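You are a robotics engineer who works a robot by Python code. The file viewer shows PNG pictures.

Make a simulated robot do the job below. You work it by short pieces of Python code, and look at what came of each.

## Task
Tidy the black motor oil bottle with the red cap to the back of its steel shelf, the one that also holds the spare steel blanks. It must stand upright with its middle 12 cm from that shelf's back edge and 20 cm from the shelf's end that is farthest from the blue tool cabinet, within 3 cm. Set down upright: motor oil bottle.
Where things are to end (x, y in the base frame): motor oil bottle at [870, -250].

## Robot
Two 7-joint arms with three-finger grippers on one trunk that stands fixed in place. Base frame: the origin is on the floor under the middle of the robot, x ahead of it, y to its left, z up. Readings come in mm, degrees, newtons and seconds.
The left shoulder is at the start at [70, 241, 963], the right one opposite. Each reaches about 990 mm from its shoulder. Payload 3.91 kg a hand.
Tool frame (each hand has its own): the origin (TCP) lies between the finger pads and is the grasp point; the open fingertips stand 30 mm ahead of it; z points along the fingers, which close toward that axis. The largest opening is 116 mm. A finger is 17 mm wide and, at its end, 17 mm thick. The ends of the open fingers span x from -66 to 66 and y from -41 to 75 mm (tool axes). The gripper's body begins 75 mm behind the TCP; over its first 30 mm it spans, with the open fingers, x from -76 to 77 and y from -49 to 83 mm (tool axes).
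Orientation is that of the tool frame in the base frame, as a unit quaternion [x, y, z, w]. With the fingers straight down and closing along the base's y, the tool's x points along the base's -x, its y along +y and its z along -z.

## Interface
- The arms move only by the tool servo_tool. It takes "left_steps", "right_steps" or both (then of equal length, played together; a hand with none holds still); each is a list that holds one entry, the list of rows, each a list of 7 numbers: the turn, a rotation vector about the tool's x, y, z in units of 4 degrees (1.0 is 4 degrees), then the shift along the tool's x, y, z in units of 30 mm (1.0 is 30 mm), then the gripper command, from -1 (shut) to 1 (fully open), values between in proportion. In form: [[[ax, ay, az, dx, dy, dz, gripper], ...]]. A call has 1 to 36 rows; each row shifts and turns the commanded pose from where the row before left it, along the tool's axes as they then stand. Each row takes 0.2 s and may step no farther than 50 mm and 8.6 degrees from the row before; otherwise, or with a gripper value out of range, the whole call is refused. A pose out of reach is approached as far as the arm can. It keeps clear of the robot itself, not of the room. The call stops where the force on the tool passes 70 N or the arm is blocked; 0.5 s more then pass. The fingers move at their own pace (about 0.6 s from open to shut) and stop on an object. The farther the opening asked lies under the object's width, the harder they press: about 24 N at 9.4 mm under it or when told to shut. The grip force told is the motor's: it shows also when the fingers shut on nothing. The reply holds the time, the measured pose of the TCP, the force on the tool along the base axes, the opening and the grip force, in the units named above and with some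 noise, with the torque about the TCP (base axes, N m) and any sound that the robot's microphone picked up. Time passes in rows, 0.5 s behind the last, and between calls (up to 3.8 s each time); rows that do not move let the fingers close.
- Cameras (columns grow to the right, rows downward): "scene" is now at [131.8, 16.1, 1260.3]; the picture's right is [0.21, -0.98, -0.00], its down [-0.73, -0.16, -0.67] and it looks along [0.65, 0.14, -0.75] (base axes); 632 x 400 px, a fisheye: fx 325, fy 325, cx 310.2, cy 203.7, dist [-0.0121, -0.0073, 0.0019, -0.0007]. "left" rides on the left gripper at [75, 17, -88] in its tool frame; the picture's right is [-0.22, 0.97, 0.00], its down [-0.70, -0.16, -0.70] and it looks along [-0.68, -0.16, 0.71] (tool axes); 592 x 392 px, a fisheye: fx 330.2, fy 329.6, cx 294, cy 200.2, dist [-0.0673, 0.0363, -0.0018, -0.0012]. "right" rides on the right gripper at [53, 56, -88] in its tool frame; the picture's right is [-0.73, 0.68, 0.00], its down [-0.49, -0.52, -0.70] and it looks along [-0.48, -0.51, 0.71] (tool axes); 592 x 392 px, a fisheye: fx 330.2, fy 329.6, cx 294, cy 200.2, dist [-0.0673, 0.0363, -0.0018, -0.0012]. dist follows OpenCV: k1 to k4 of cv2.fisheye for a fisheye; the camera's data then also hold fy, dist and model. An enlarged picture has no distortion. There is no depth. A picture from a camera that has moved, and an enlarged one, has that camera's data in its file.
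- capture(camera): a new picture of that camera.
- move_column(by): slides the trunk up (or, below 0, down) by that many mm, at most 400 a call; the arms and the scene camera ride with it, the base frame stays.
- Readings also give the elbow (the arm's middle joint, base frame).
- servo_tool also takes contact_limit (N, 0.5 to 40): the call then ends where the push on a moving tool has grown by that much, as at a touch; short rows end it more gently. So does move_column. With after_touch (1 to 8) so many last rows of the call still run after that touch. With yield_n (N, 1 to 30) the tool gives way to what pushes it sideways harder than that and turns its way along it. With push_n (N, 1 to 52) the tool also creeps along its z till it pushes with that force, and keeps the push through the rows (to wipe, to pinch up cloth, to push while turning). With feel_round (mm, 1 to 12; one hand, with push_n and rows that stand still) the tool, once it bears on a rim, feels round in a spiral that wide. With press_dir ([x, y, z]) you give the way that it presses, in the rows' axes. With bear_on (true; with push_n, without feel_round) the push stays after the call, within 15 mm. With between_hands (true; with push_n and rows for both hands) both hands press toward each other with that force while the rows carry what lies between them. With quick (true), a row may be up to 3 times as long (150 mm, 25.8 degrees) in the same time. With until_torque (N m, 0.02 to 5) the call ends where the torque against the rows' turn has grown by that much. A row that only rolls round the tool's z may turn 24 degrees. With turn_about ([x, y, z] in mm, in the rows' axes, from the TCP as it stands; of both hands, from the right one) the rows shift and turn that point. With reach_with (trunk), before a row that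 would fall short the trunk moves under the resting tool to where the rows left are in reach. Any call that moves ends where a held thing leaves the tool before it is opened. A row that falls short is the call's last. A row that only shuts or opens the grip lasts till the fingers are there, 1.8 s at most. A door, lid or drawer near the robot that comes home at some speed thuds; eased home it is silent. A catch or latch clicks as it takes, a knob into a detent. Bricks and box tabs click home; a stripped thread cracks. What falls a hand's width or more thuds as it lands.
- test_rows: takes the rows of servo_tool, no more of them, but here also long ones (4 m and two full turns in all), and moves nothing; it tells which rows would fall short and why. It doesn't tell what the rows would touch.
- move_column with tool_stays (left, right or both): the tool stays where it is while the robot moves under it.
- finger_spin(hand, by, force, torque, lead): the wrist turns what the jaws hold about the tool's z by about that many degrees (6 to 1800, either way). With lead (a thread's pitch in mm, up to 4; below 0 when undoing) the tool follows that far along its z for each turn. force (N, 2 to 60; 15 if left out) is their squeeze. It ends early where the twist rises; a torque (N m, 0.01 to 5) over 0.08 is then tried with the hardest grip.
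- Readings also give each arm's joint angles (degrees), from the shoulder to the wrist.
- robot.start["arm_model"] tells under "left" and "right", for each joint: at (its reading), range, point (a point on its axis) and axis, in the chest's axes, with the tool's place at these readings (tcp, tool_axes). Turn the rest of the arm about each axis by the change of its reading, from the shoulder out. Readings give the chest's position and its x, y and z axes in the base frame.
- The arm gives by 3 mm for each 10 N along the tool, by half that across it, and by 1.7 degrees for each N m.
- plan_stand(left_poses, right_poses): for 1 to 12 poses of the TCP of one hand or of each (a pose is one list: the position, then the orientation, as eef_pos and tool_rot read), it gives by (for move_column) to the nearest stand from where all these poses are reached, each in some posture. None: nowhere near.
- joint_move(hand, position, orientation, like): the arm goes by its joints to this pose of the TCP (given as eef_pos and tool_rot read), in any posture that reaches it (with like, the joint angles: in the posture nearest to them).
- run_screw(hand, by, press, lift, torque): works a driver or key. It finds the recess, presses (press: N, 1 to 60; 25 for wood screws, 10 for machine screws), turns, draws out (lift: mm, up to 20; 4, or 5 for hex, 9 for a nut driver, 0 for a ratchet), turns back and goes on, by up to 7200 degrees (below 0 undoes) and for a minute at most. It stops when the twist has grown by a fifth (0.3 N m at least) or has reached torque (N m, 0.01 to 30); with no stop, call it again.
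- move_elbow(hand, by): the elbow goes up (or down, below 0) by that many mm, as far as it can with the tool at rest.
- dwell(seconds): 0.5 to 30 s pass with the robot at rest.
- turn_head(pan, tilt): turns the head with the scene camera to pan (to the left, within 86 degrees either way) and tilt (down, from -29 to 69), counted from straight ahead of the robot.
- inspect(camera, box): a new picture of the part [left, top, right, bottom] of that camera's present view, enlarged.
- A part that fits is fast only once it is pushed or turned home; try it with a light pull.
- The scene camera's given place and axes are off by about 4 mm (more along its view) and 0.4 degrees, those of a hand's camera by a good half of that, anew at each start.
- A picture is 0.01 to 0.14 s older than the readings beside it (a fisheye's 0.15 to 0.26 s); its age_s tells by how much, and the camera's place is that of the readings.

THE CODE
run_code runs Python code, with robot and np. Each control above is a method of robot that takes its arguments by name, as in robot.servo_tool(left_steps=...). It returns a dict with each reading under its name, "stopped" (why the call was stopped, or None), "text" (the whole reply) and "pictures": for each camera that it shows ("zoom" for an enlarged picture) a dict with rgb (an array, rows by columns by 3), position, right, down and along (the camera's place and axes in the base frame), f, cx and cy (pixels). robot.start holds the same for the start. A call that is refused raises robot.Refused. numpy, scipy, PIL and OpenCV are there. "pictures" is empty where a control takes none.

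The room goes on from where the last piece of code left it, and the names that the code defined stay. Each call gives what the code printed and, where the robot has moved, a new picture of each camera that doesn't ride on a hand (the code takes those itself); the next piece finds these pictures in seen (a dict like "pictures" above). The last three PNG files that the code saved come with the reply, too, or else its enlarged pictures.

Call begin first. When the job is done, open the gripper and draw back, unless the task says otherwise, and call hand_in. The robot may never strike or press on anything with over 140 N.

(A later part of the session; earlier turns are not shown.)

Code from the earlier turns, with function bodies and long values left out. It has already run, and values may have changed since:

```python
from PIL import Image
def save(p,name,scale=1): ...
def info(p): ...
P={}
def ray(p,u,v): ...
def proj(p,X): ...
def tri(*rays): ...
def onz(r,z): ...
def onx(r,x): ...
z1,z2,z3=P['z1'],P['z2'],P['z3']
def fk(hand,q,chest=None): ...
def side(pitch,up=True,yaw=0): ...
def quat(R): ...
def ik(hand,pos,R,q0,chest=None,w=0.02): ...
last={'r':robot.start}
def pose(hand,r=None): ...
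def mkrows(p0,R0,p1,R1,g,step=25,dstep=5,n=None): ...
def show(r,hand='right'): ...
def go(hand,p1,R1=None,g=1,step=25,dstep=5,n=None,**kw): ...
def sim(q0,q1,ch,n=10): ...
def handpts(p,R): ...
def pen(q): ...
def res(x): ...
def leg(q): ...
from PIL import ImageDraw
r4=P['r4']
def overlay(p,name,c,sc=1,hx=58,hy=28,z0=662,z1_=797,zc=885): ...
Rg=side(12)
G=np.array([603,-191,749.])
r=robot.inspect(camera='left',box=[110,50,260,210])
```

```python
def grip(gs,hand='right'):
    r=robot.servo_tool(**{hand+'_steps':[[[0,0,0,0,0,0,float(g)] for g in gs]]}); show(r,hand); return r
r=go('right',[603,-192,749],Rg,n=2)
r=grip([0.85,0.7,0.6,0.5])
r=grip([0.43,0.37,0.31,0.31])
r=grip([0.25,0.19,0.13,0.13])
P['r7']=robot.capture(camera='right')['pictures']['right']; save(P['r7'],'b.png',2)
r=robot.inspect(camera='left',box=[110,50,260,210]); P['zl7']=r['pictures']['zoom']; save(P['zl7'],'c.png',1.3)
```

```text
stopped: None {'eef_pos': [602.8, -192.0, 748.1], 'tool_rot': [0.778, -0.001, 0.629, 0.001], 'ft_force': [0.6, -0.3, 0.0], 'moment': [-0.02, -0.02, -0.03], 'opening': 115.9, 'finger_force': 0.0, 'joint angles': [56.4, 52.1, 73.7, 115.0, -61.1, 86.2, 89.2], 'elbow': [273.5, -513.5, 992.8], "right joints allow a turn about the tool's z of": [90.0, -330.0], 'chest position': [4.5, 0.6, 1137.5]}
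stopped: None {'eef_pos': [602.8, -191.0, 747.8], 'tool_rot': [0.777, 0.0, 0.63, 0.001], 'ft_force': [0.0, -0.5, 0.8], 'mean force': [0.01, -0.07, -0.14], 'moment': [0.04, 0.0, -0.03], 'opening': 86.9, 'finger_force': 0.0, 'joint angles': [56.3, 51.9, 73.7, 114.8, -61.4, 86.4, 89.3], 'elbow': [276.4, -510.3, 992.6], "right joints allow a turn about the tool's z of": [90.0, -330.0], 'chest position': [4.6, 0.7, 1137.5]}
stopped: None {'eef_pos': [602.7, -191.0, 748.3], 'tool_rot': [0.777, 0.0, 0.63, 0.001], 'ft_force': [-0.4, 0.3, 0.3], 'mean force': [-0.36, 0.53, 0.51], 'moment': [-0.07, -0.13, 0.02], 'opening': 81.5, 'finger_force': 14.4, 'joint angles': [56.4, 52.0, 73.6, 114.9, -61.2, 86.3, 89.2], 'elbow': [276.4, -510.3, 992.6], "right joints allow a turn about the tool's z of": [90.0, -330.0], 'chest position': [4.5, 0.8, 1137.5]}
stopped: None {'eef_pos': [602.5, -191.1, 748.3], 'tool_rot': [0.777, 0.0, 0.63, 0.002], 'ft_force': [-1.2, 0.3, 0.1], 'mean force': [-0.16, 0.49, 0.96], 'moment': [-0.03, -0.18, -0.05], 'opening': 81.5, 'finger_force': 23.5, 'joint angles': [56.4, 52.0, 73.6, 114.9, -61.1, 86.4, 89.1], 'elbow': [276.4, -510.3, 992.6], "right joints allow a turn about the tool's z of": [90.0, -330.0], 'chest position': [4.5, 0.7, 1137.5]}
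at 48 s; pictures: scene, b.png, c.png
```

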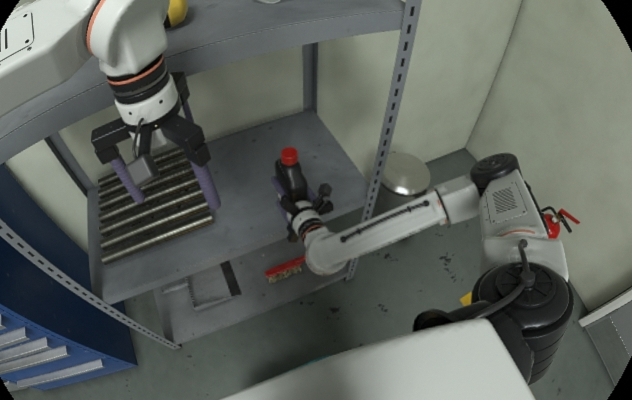

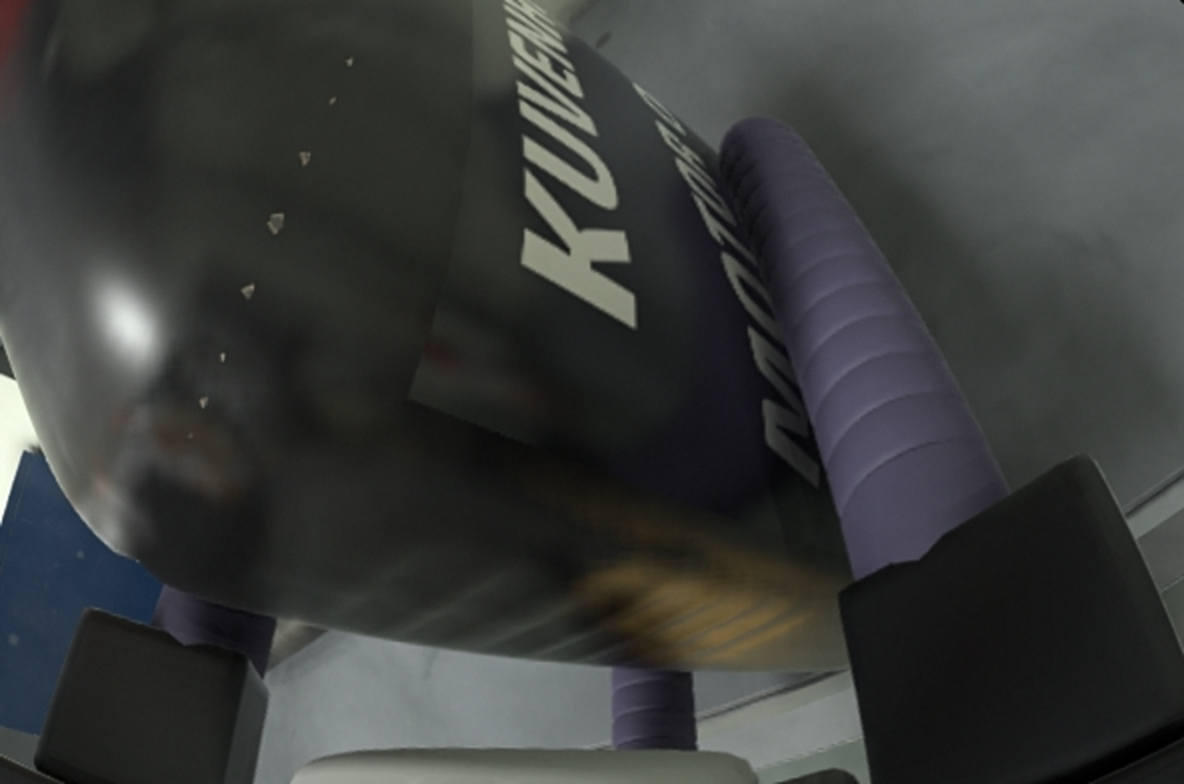

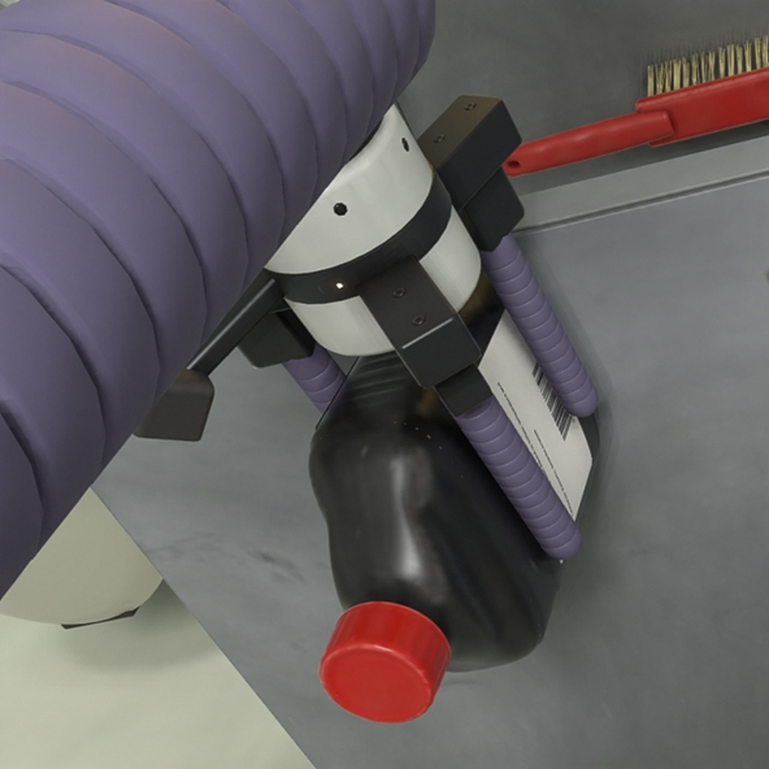

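```python
GH=-0.2
p0,R0=pose('right'); grasp_p=p0.copy()
r=go('right',p0+[3,0,20],R0,g=GH,step=4)
r=robot.dwell(seconds=1.0); show(r)
P['r8']=robot.capture(camera='right')['pictures']['right']; save(P['r8'],'b.png',2)
r=robot.inspect(camera='left',box=[110,50,260,210]); save(r['pictures']['zoom'],'c.png',1.3)
```

```text
stopped: None {'eef_pos': [606.0, -193.2, 768.9], 'tool_rot': [0.777, 0.0, 0.629, 0.004], 'ft_force': [-0.6, -0.2, -8.3], 'moment': [0.09, 0.03, -0.02], 'opening': 81.5, 'finger_force': 23.7, 'joint angles': [58.3, 53.1, 74.0, 117.2, -59.2, 86.4, 87.2], 'elbow': [272.3, -516.8, 1003.1], "right joints allow a turn about the tool's z of": [90.0, -330.0], 'chest position': [5.1, -0.6, 1137.1]}
stopped: None {'eef_pos': [606.1, -193.3, 768.9], 'tool_rot': [0.777, 0.0, 0.629, 0.004], 'ft_force': [0.5, -0.7, -9.0], 'mean force': [0.33, -0.19, -8.47], 'moment': [0.09, 0.05, 0.0], 'opening': 81.5, 'finger_force': 23.6, 'joint angles': [58.3, 53.1, 74.0, 117.2, -59.2, 86.4, 87.2], 'elbow': [272.3, -516.8, 1003.1], 'chest position': [5.0, -0.6, 1137.1]}
at 51 s; pictures: scene, b.png, c.png
```

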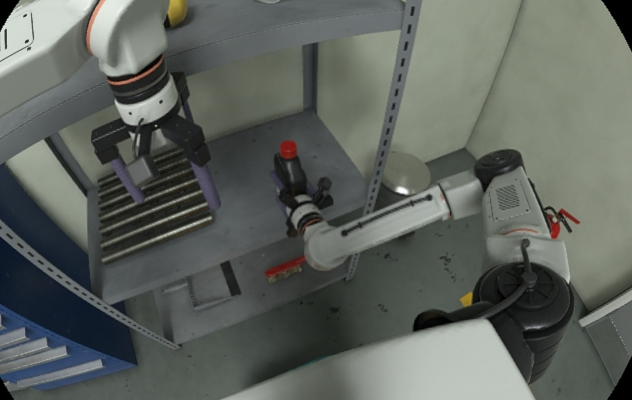

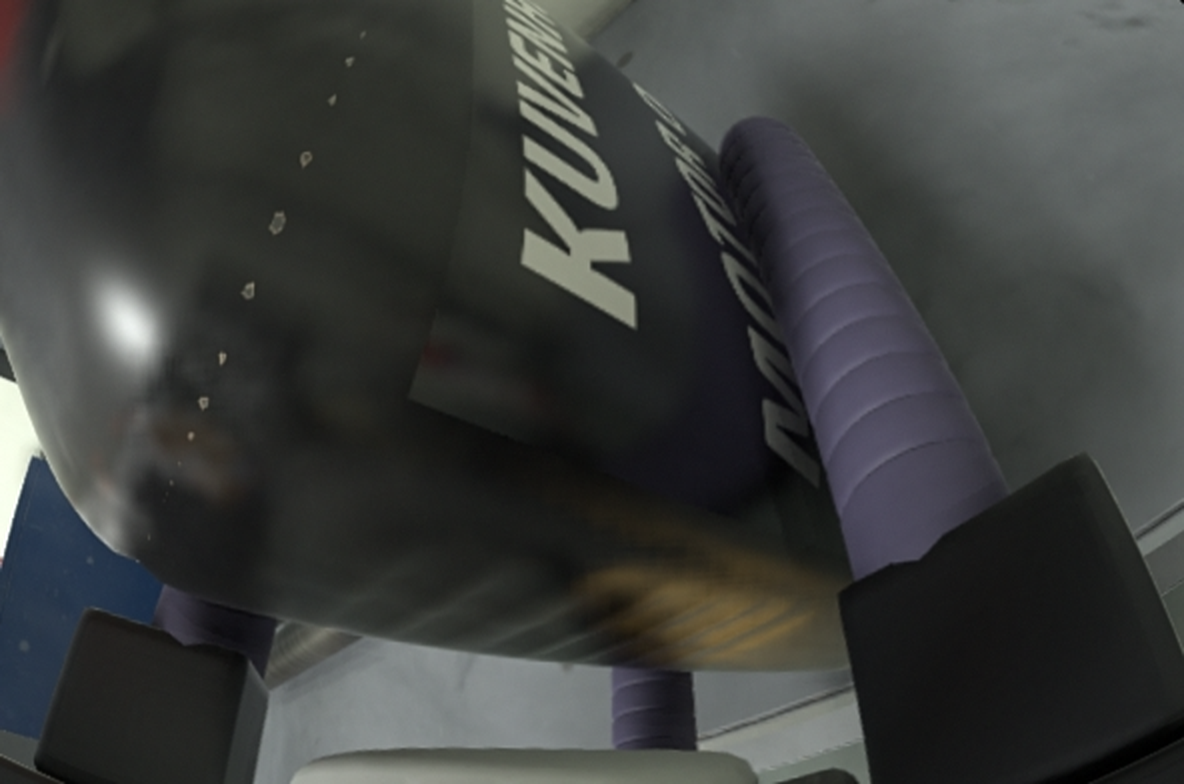

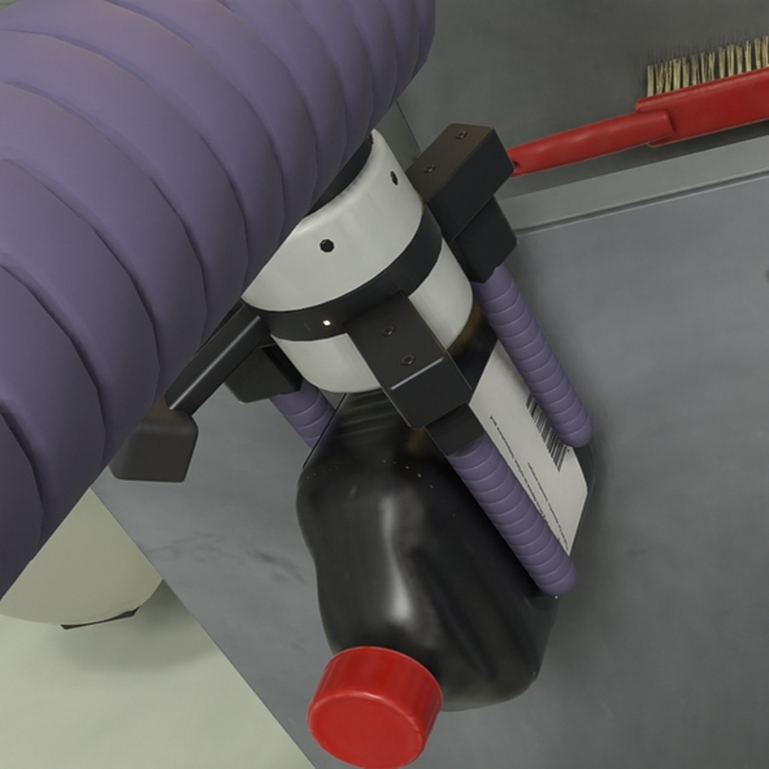

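```python
p0,R0=pose('right')
T=np.array([861,-238,769.])
print(robot.test_rows(right_steps=[mkrows(p0,R0,T,Rg,GH,step=10)])['text'])
r=go('right',(p0+T)/2,Rg,g=GH,step=8,contact_limit=8)
print(fk('right',r['right_joint angles'],r['chest position'])[2])
```

```text
every row is in reach
stopped: None {'eef_pos': [732.1, -212.2, 771.4], 'tool_rot': [0.779, 0.0, 0.627, 0.002], 'ft_force': [0.8, -0.2, -8.8], 'moment': [0.14, 0.06, 0.0], 'opening': 81.5, 'finger_force': 23.6, 'joint angles': [63.8, 47.0, 77.3, 98.8, -46.6, 68.4, 96.0], 'elbow': [314.0, -486.2, 1014.4], "right joints allow a turn about the tool's z of": [110.0, -350.0], 'chest position': [5.4, -1.1, 1139.3]}
[[  72.3 -165.7 1139.7]
 [  72.3 -241.6 1139.7]
 [ 140.2 -322.9 1106.3]
 [ 316.4 -490.7 1011.7]
 [ 394.2 -414.9  942.1]
 [ 511.6 -210.9  820.1]
 [ 565.4 -211.1  808.7]]
at 56 s; pictures: scene
```

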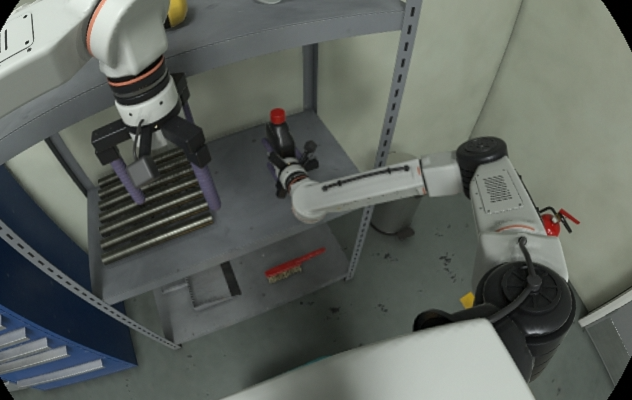

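```python
r=go('right',T,Rg,g=GH,step=8,contact_limit=8)
print(fk('right',r['right_joint angles'],r['chest position'])[2])
def capview():
    out=[]
    for cam in ('scene','left'):
        p=robot.capture(camera=cam)['pictures'][cam]
        u,v=proj(p,[870,-250,800]); h=65 if cam=='scene' else 75
        z=robot.inspect(camera=cam,box=[int(u-h),int(max(0,v-h)),int(u+h),int(min(390,v+h))])['pictures']['zoom']; out.append(z)
    return out
za,zb=capview(); save(za,'a.png'); save(zb,'b.png')
```

```text
stopped: None {'eef_pos': [862.7, -238.7, 768.7], 'tool_rot': [0.776, -0.001, 0.631, -0.005], 'ft_force': [0.0, -0.2, -9.1], 'moment': [0.11, 0.06, -0.02], 'opening': 81.5, 'finger_force': 23.7, 'joint angles': [66.4, 36.7, 80.5, 72.5, -40.1, 47.5, 107.6], 'elbow': [357.4, -438.7, 1006.6], "right joints allow a turn about the tool's z of": [110.0, -360.0], 'chest position': [5.8, -0.8, 1137.4]}
[[  72.7 -165.4 1137.8]
 [  72.7 -241.3 1137.8]
 [ 154.2 -307.7 1102.2]
 [ 360.  -436.8 1006.5]
 [ 462.2 -391.4  942.2]
 [ 640.7 -239.1  818.8]
 [ 694.5 -238.7  807.7]]
at 62 s; pictures: scene, a.png, b.png
```

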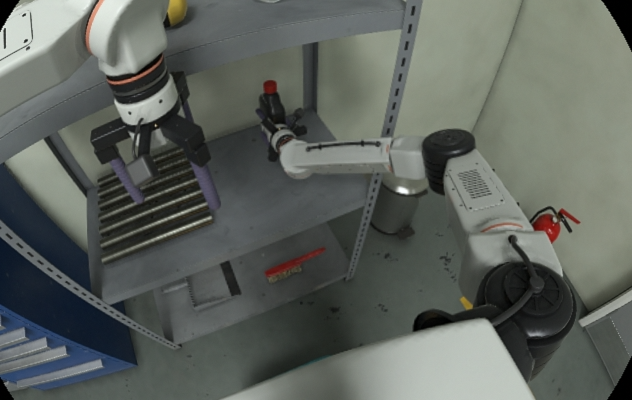

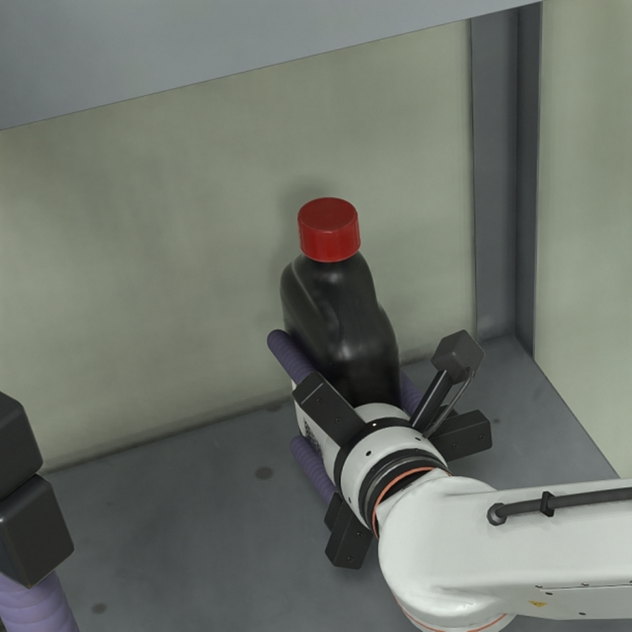

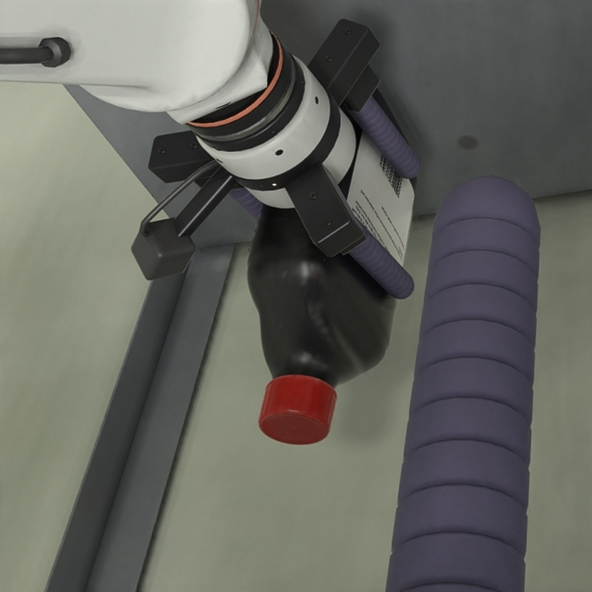

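```python
print('cap',tri(ray(za,328,214),ray(zb,294,427)))
print('back edge',onz(ray(za,60,470),660),onz(ray(za,280,402),660),onz(ray(zb,580,190),660))
print('right edge',onz(ray(za,540,370),660),onz(ray(za,615,475),660),onz(ray(zb,70,90),660),onz(ray(zb,160,205),660))
r=go('right',[861,-238,756],Rg,g=GH,step=4,contact_limit=5)
r=go('right',[861,-238,742],Rg,g=GH,step=1,contact_limit=6)
r=robot.dwell(seconds=1.0); show(r)
```

```text
cap (array([ 877. , -258.2,  901.4]), [0.6, 0.6])
back edge [995.6 -47.8 660. ] [ 997.6 -233.8  660. ] [ 990.2 -125.   660. ]
right edge [ 942.9 -447.3  660. ] [ 804.7 -446.7  660. ] [ 806.  -446.1  660. ] [ 934.5 -447.1  660. ]
stopped: None {'eef_pos': [861.4, -238.5, 755.8], 'tool_rot': [0.778, 0.0, 0.629, 0.002], 'ft_force': [0.1, 0.9, -8.1], 'moment': [0.08, 0.02, 0.01], 'opening': 81.5, 'finger_force': 23.7, 'joint angles': [65.7, 35.8, 80.1, 71.3, -40.7, 48.3, 107.6], 'elbow': [357.5, -432.1, 999.8], "right joints allow a turn about the tool's z of": [110.0, -360.0], 'chest position': [5.8, -0.7, 1137.4]}
stopped: stopped in row 11 (right hand): the force on the tool changed by as much as was asked; the commanded pose now lies on the row's line, as far along as the tool got {'eef_pos': [860.7, -238.6, 749.3], 'tool_rot': [0.777, 0.0, 0.629, 0.003], 'ft_force': [-1.2, 0.1, -3.5], 'moment': [0.08, 0.2, -0.04], 'opening': 81.5, 'finger_force': 24.2, 'joint angles': [65.0, 35.3, 79.9, 70.2, -41.9, 48.2, 108.8], 'elbow': [359.0, -428.4, 995.7], "right joints allow a turn about the tool's z of": [110.0, -360.0], 'chest position': [5.3, -0.9, 1137.4]}
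stopped: None {'eef_pos': [860.8, -238.6, 749.3], 'tool_rot': [0.777, -0.001, 0.63, 0.003], 'ft_force': [-0.8, 1.6, -6.0], 'mean force': [-0.24, 0.08, -5.17], 'moment': [0.01, 0.04, -0.02], 'opening': 81.5, 'finger_force': 23.3, 'joint angles': [65.0, 35.3, 79.9, 70.2, -41.9, 48.2, 108.8], 'elbow': [359.0, -428.4, 995.7], 'chest position': [5.5, -0.9, 1137.4]}
at 67 s; pictures: scene
```

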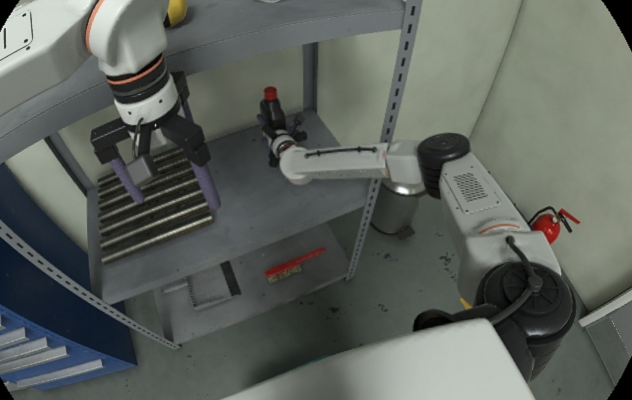

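```python
d=Rg.T@np.array([0,0,-0.9])/30
r=robot.servo_tool(right_steps=[[[0,0,0,*map(float,d),GH]]+[[0,0,0,0,0,0,GH]]*3]); show(r)
if r['right_mean force'][2]>-4:
    r=grip([0.2,0.3,0.38,0.45,0.52,0.6,0.7,0.85,1,1])
za,zb=capview(); save(za,'a.png'); save(zb,'b.png')
```

```text
stopped: None {'eef_pos': [860.9, -238.6, 749.3], 'tool_rot': [0.777, -0.001, 0.63, 0.003], 'ft_force': [-0.2, 0.5, -5.8], 'mean force': [-0.35, -0.07, -5.35], 'moment': [0.08, -0.02, 0.0], 'opening': 81.5, 'finger_force': 23.6, 'joint angles': [65.0, 35.3, 79.9, 70.2, -41.9, 48.2, 108.8], 'elbow': [359.0, -428.4, 995.7], "right joints allow a turn about the tool's z of": [110.0, -360.0], 'chest position': [5.5, -0.9, 1137.4]}
at 68 s; pictures: scene, a.png, b.png
```

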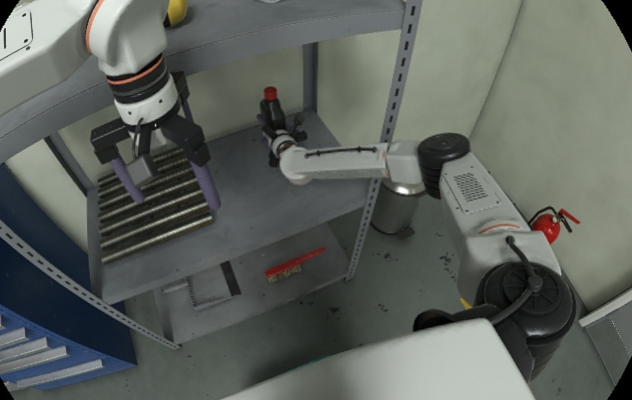

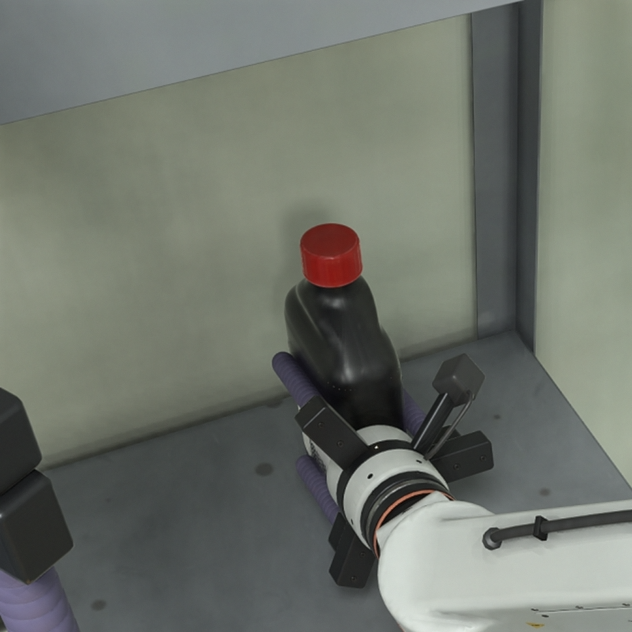

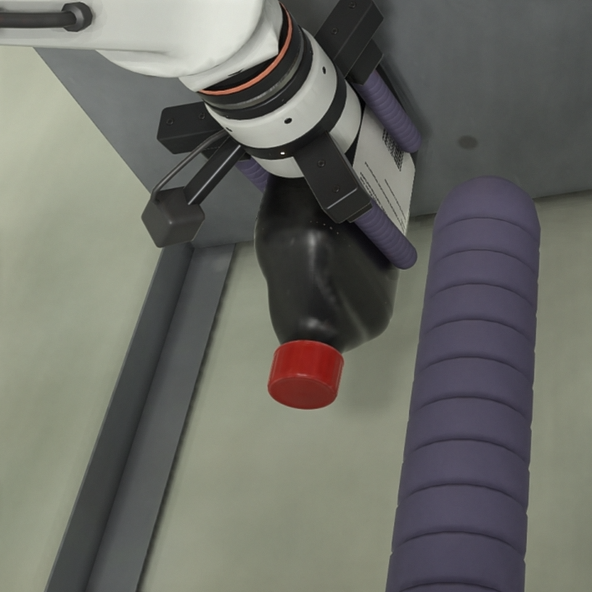

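```python
for i in range(4):
    d=Rg.T@np.array([0,0,-1.0])/30
    r=robot.servo_tool(right_steps=[[[0,0,0,*map(float,d),GH]]+[[0,0,0,0,0,0,GH]]*3]); last['r']=r
    print(r['right_eef_pos'],r['right_mean force'],r['right_moment'])
    if r['right_mean force'][2]>-2: break
```

```text
[860.3, -237.8, 749.4] [-0.21, -0.24, -3.33] [-0.02, -0.09, -0.02]
[860.5, -237.7, 749.4] [-0.07, 0.05, 0.23] [0.11, 0.21, 0.01]
at 70 s; pictures: scene
```

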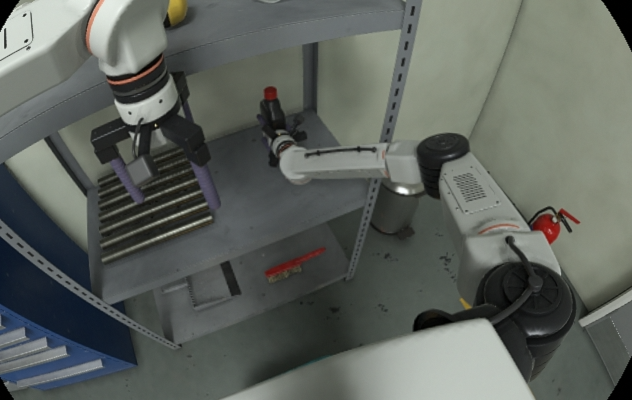

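```python
r=grip([0.2,0.3,0.38,0.45,0.52,0.6,0.7,0.85,1,1,1])
za,zb=capview(); save(za,'a.png'); save(zb,'b.png')
save(robot.capture(camera='right')['pictures']['right'],'c.png',1.5)
```

```text
stopped: None {'eef_pos': [858.9, -237.6, 747.8], 'tool_rot': [0.777, 0.001, 0.629, 0.003], 'ft_force': [-0.3, -0.1, -0.4], 'mean force': [0.11, 0.06, -0.99], 'moment': [-0.02, -0.04, -0.01], 'opening': 115.7, 'finger_force': 0.1, 'joint angles': [65.0, 35.0, 79.8, 69.7, -42.0, 48.0, 109.0], 'elbow': [359.7, -428.2, 997.7], "right joints allow a turn about the tool's z of": [110.0, -360.0], 'chest position': [4.3, -1.1, 1138.2]}
at 74 s; pictures: scene, a.png, b.png, c.png
```

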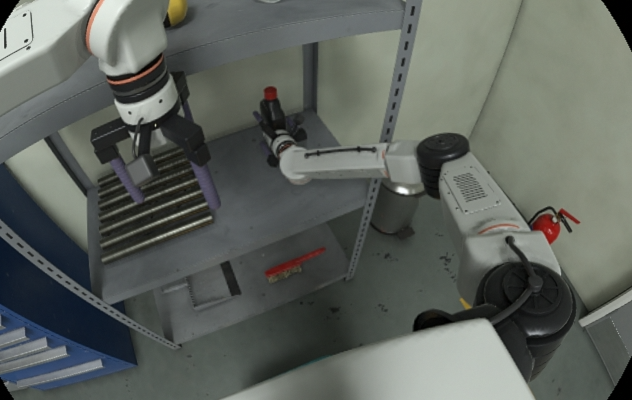

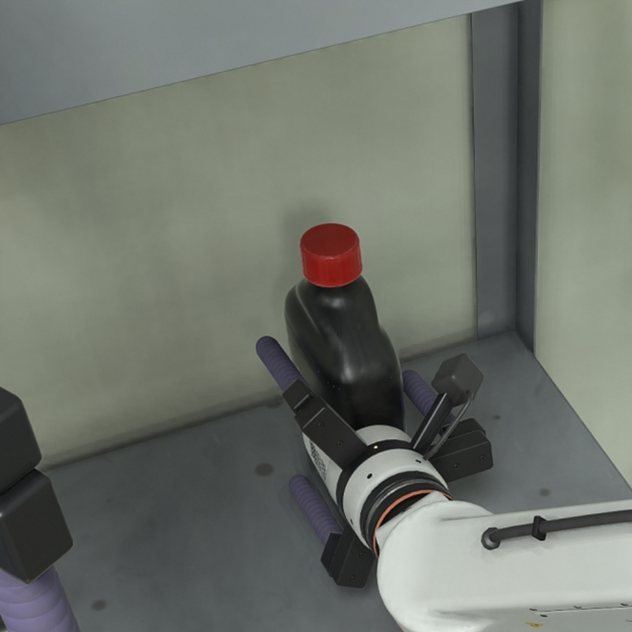

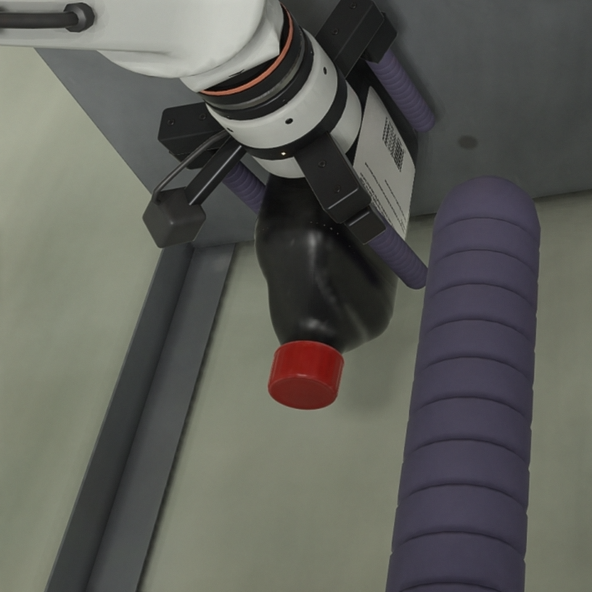

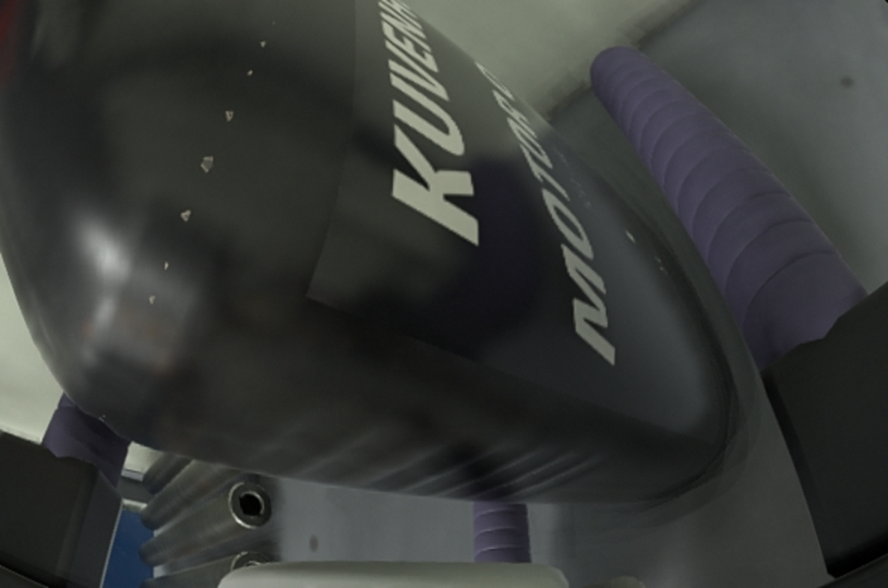

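```python
p0,R0=pose('right')
r=go('right',p0-Rg[:,2]*125+[0,1,0],Rg,step=7,contact_limit=3)
if not r['stopped']:
    r=go('right',[490,-235,810],side(15),step=15)
za,zb=capview(); save(za,'a.png'); save(zb,'b.png')
P['sf']=robot.capture(camera='scene')['pictures']['scene']
P['lf']=robot.capture(camera='left')['pictures']['left']; save(P['lf'],'c.png',2)
```

```text
stopped: None {'eef_pos': [738.1, -238.3, 771.0], 'tool_rot': [0.776, -0.002, 0.63, 0.0], 'ft_force': [-0.1, 0.9, 0.3], 'moment': [-0.03, 0.03, 0.0], 'opening': 115.7, 'finger_force': 0.1, 'joint angles': [64.1, 49.4, 77.4, 98.0, -46.8, 64.8, 99.1], 'elbow': [302.4, -501.9, 1016.6], "right joints allow a turn about the tool's z of": [110.0, -350.0], 'chest position': [3.5, -2.2, 1138.9]}
stopped: None {'eef_pos': [491.7, -234.9, 809.4], 'tool_rot': [0.793, 0.001, 0.61, -0.004], 'ft_force': [0.8, -0.1, 1.2], 'moment': [0.01, 0.01, 0.03], 'opening': 115.7, 'finger_force': 0.0, 'joint angles': [55.9, 69.9, 69.7, 137.3, -66.3, 89.9, 84.0], 'elbow': [191.6, -578.1, 1040.0], "right joints allow a turn about the tool's z of": [90.0, -260.0], 'chest position': [3.1, -1.4, 1139.0]}
at 84 s; pictures: scene, a.png, b.png, c.png
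```

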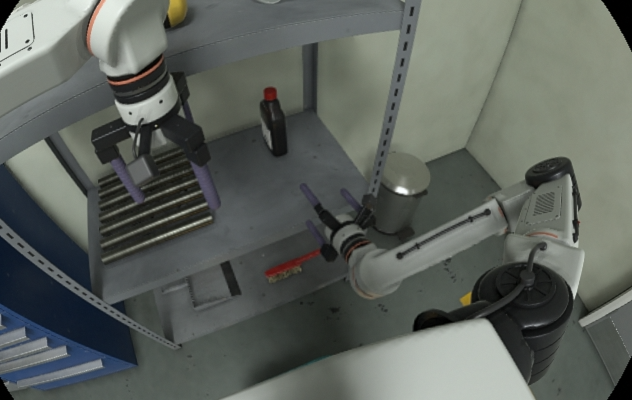

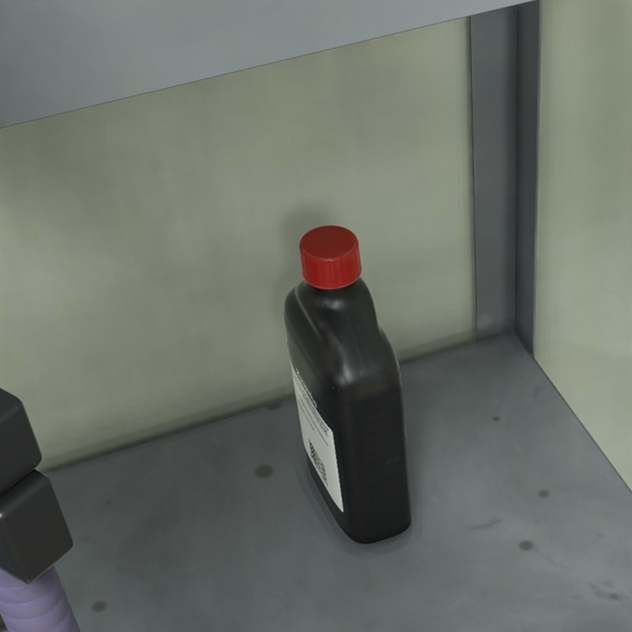

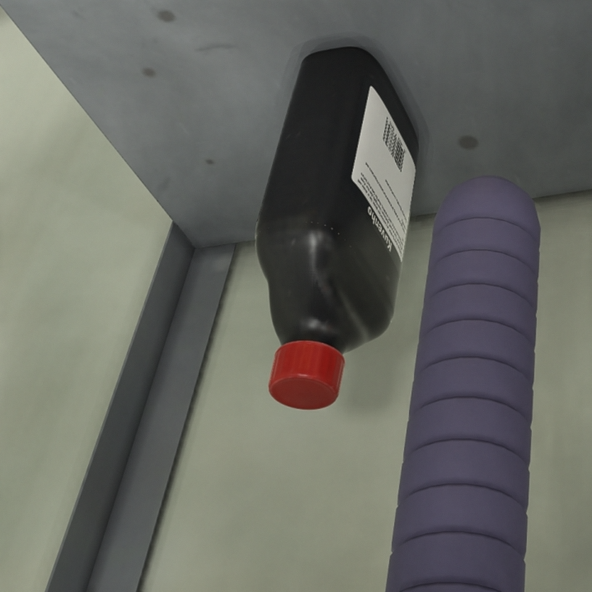

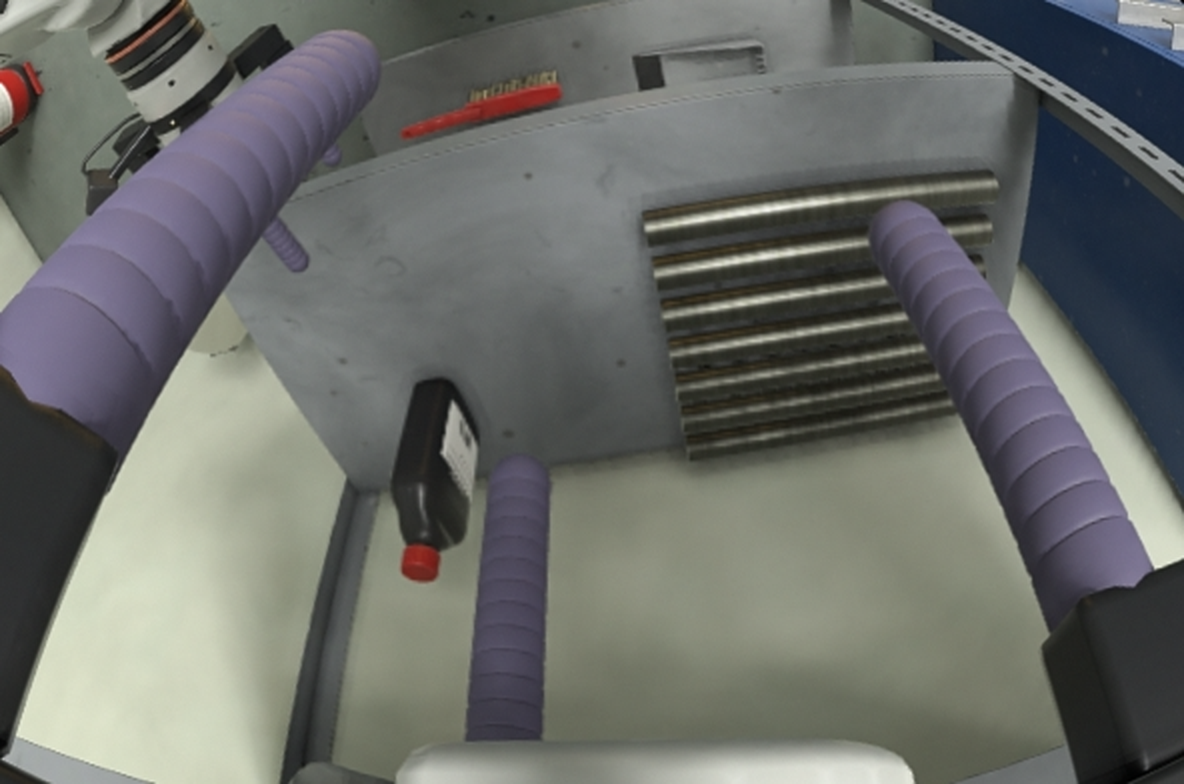

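```python
print('cap',tri(ray(za,329,242),ray(zb,303,391)))
print('cap at known height',onz(ray(za,329,242),884),onz(ray(zb,303,391),884))
print('base front middle',onz(ray(za,385,540),660),onz(ray(zb,335,48),660))
print('back edge',onz(ray(za,200,426),660),onz(ray(zb,580,190),660),'right edge',onz(ray(za,600,452),660),onz(ray(zb,70,92),660))
```

```text
cap (array([ 875.3, -256.6,  880.6]), [0.7, 0.7])
cap at known height [ 871.7 -255.2  884. ] [ 868.7 -253.2  884. ]
base front middle [ 813.3 -253.7  660. ] [ 810.4 -250.9  660. ]
back edge [ 994.8 -164.   660. ] [ 990.5 -125.1  660. ] right edge [ 829.8 -447.1  660. ] [ 807.9 -447.6  660. ]
at 84 s; pictures: none, as the robot has not moved
```

Request:
hand_in()

```text
Handed in.
```

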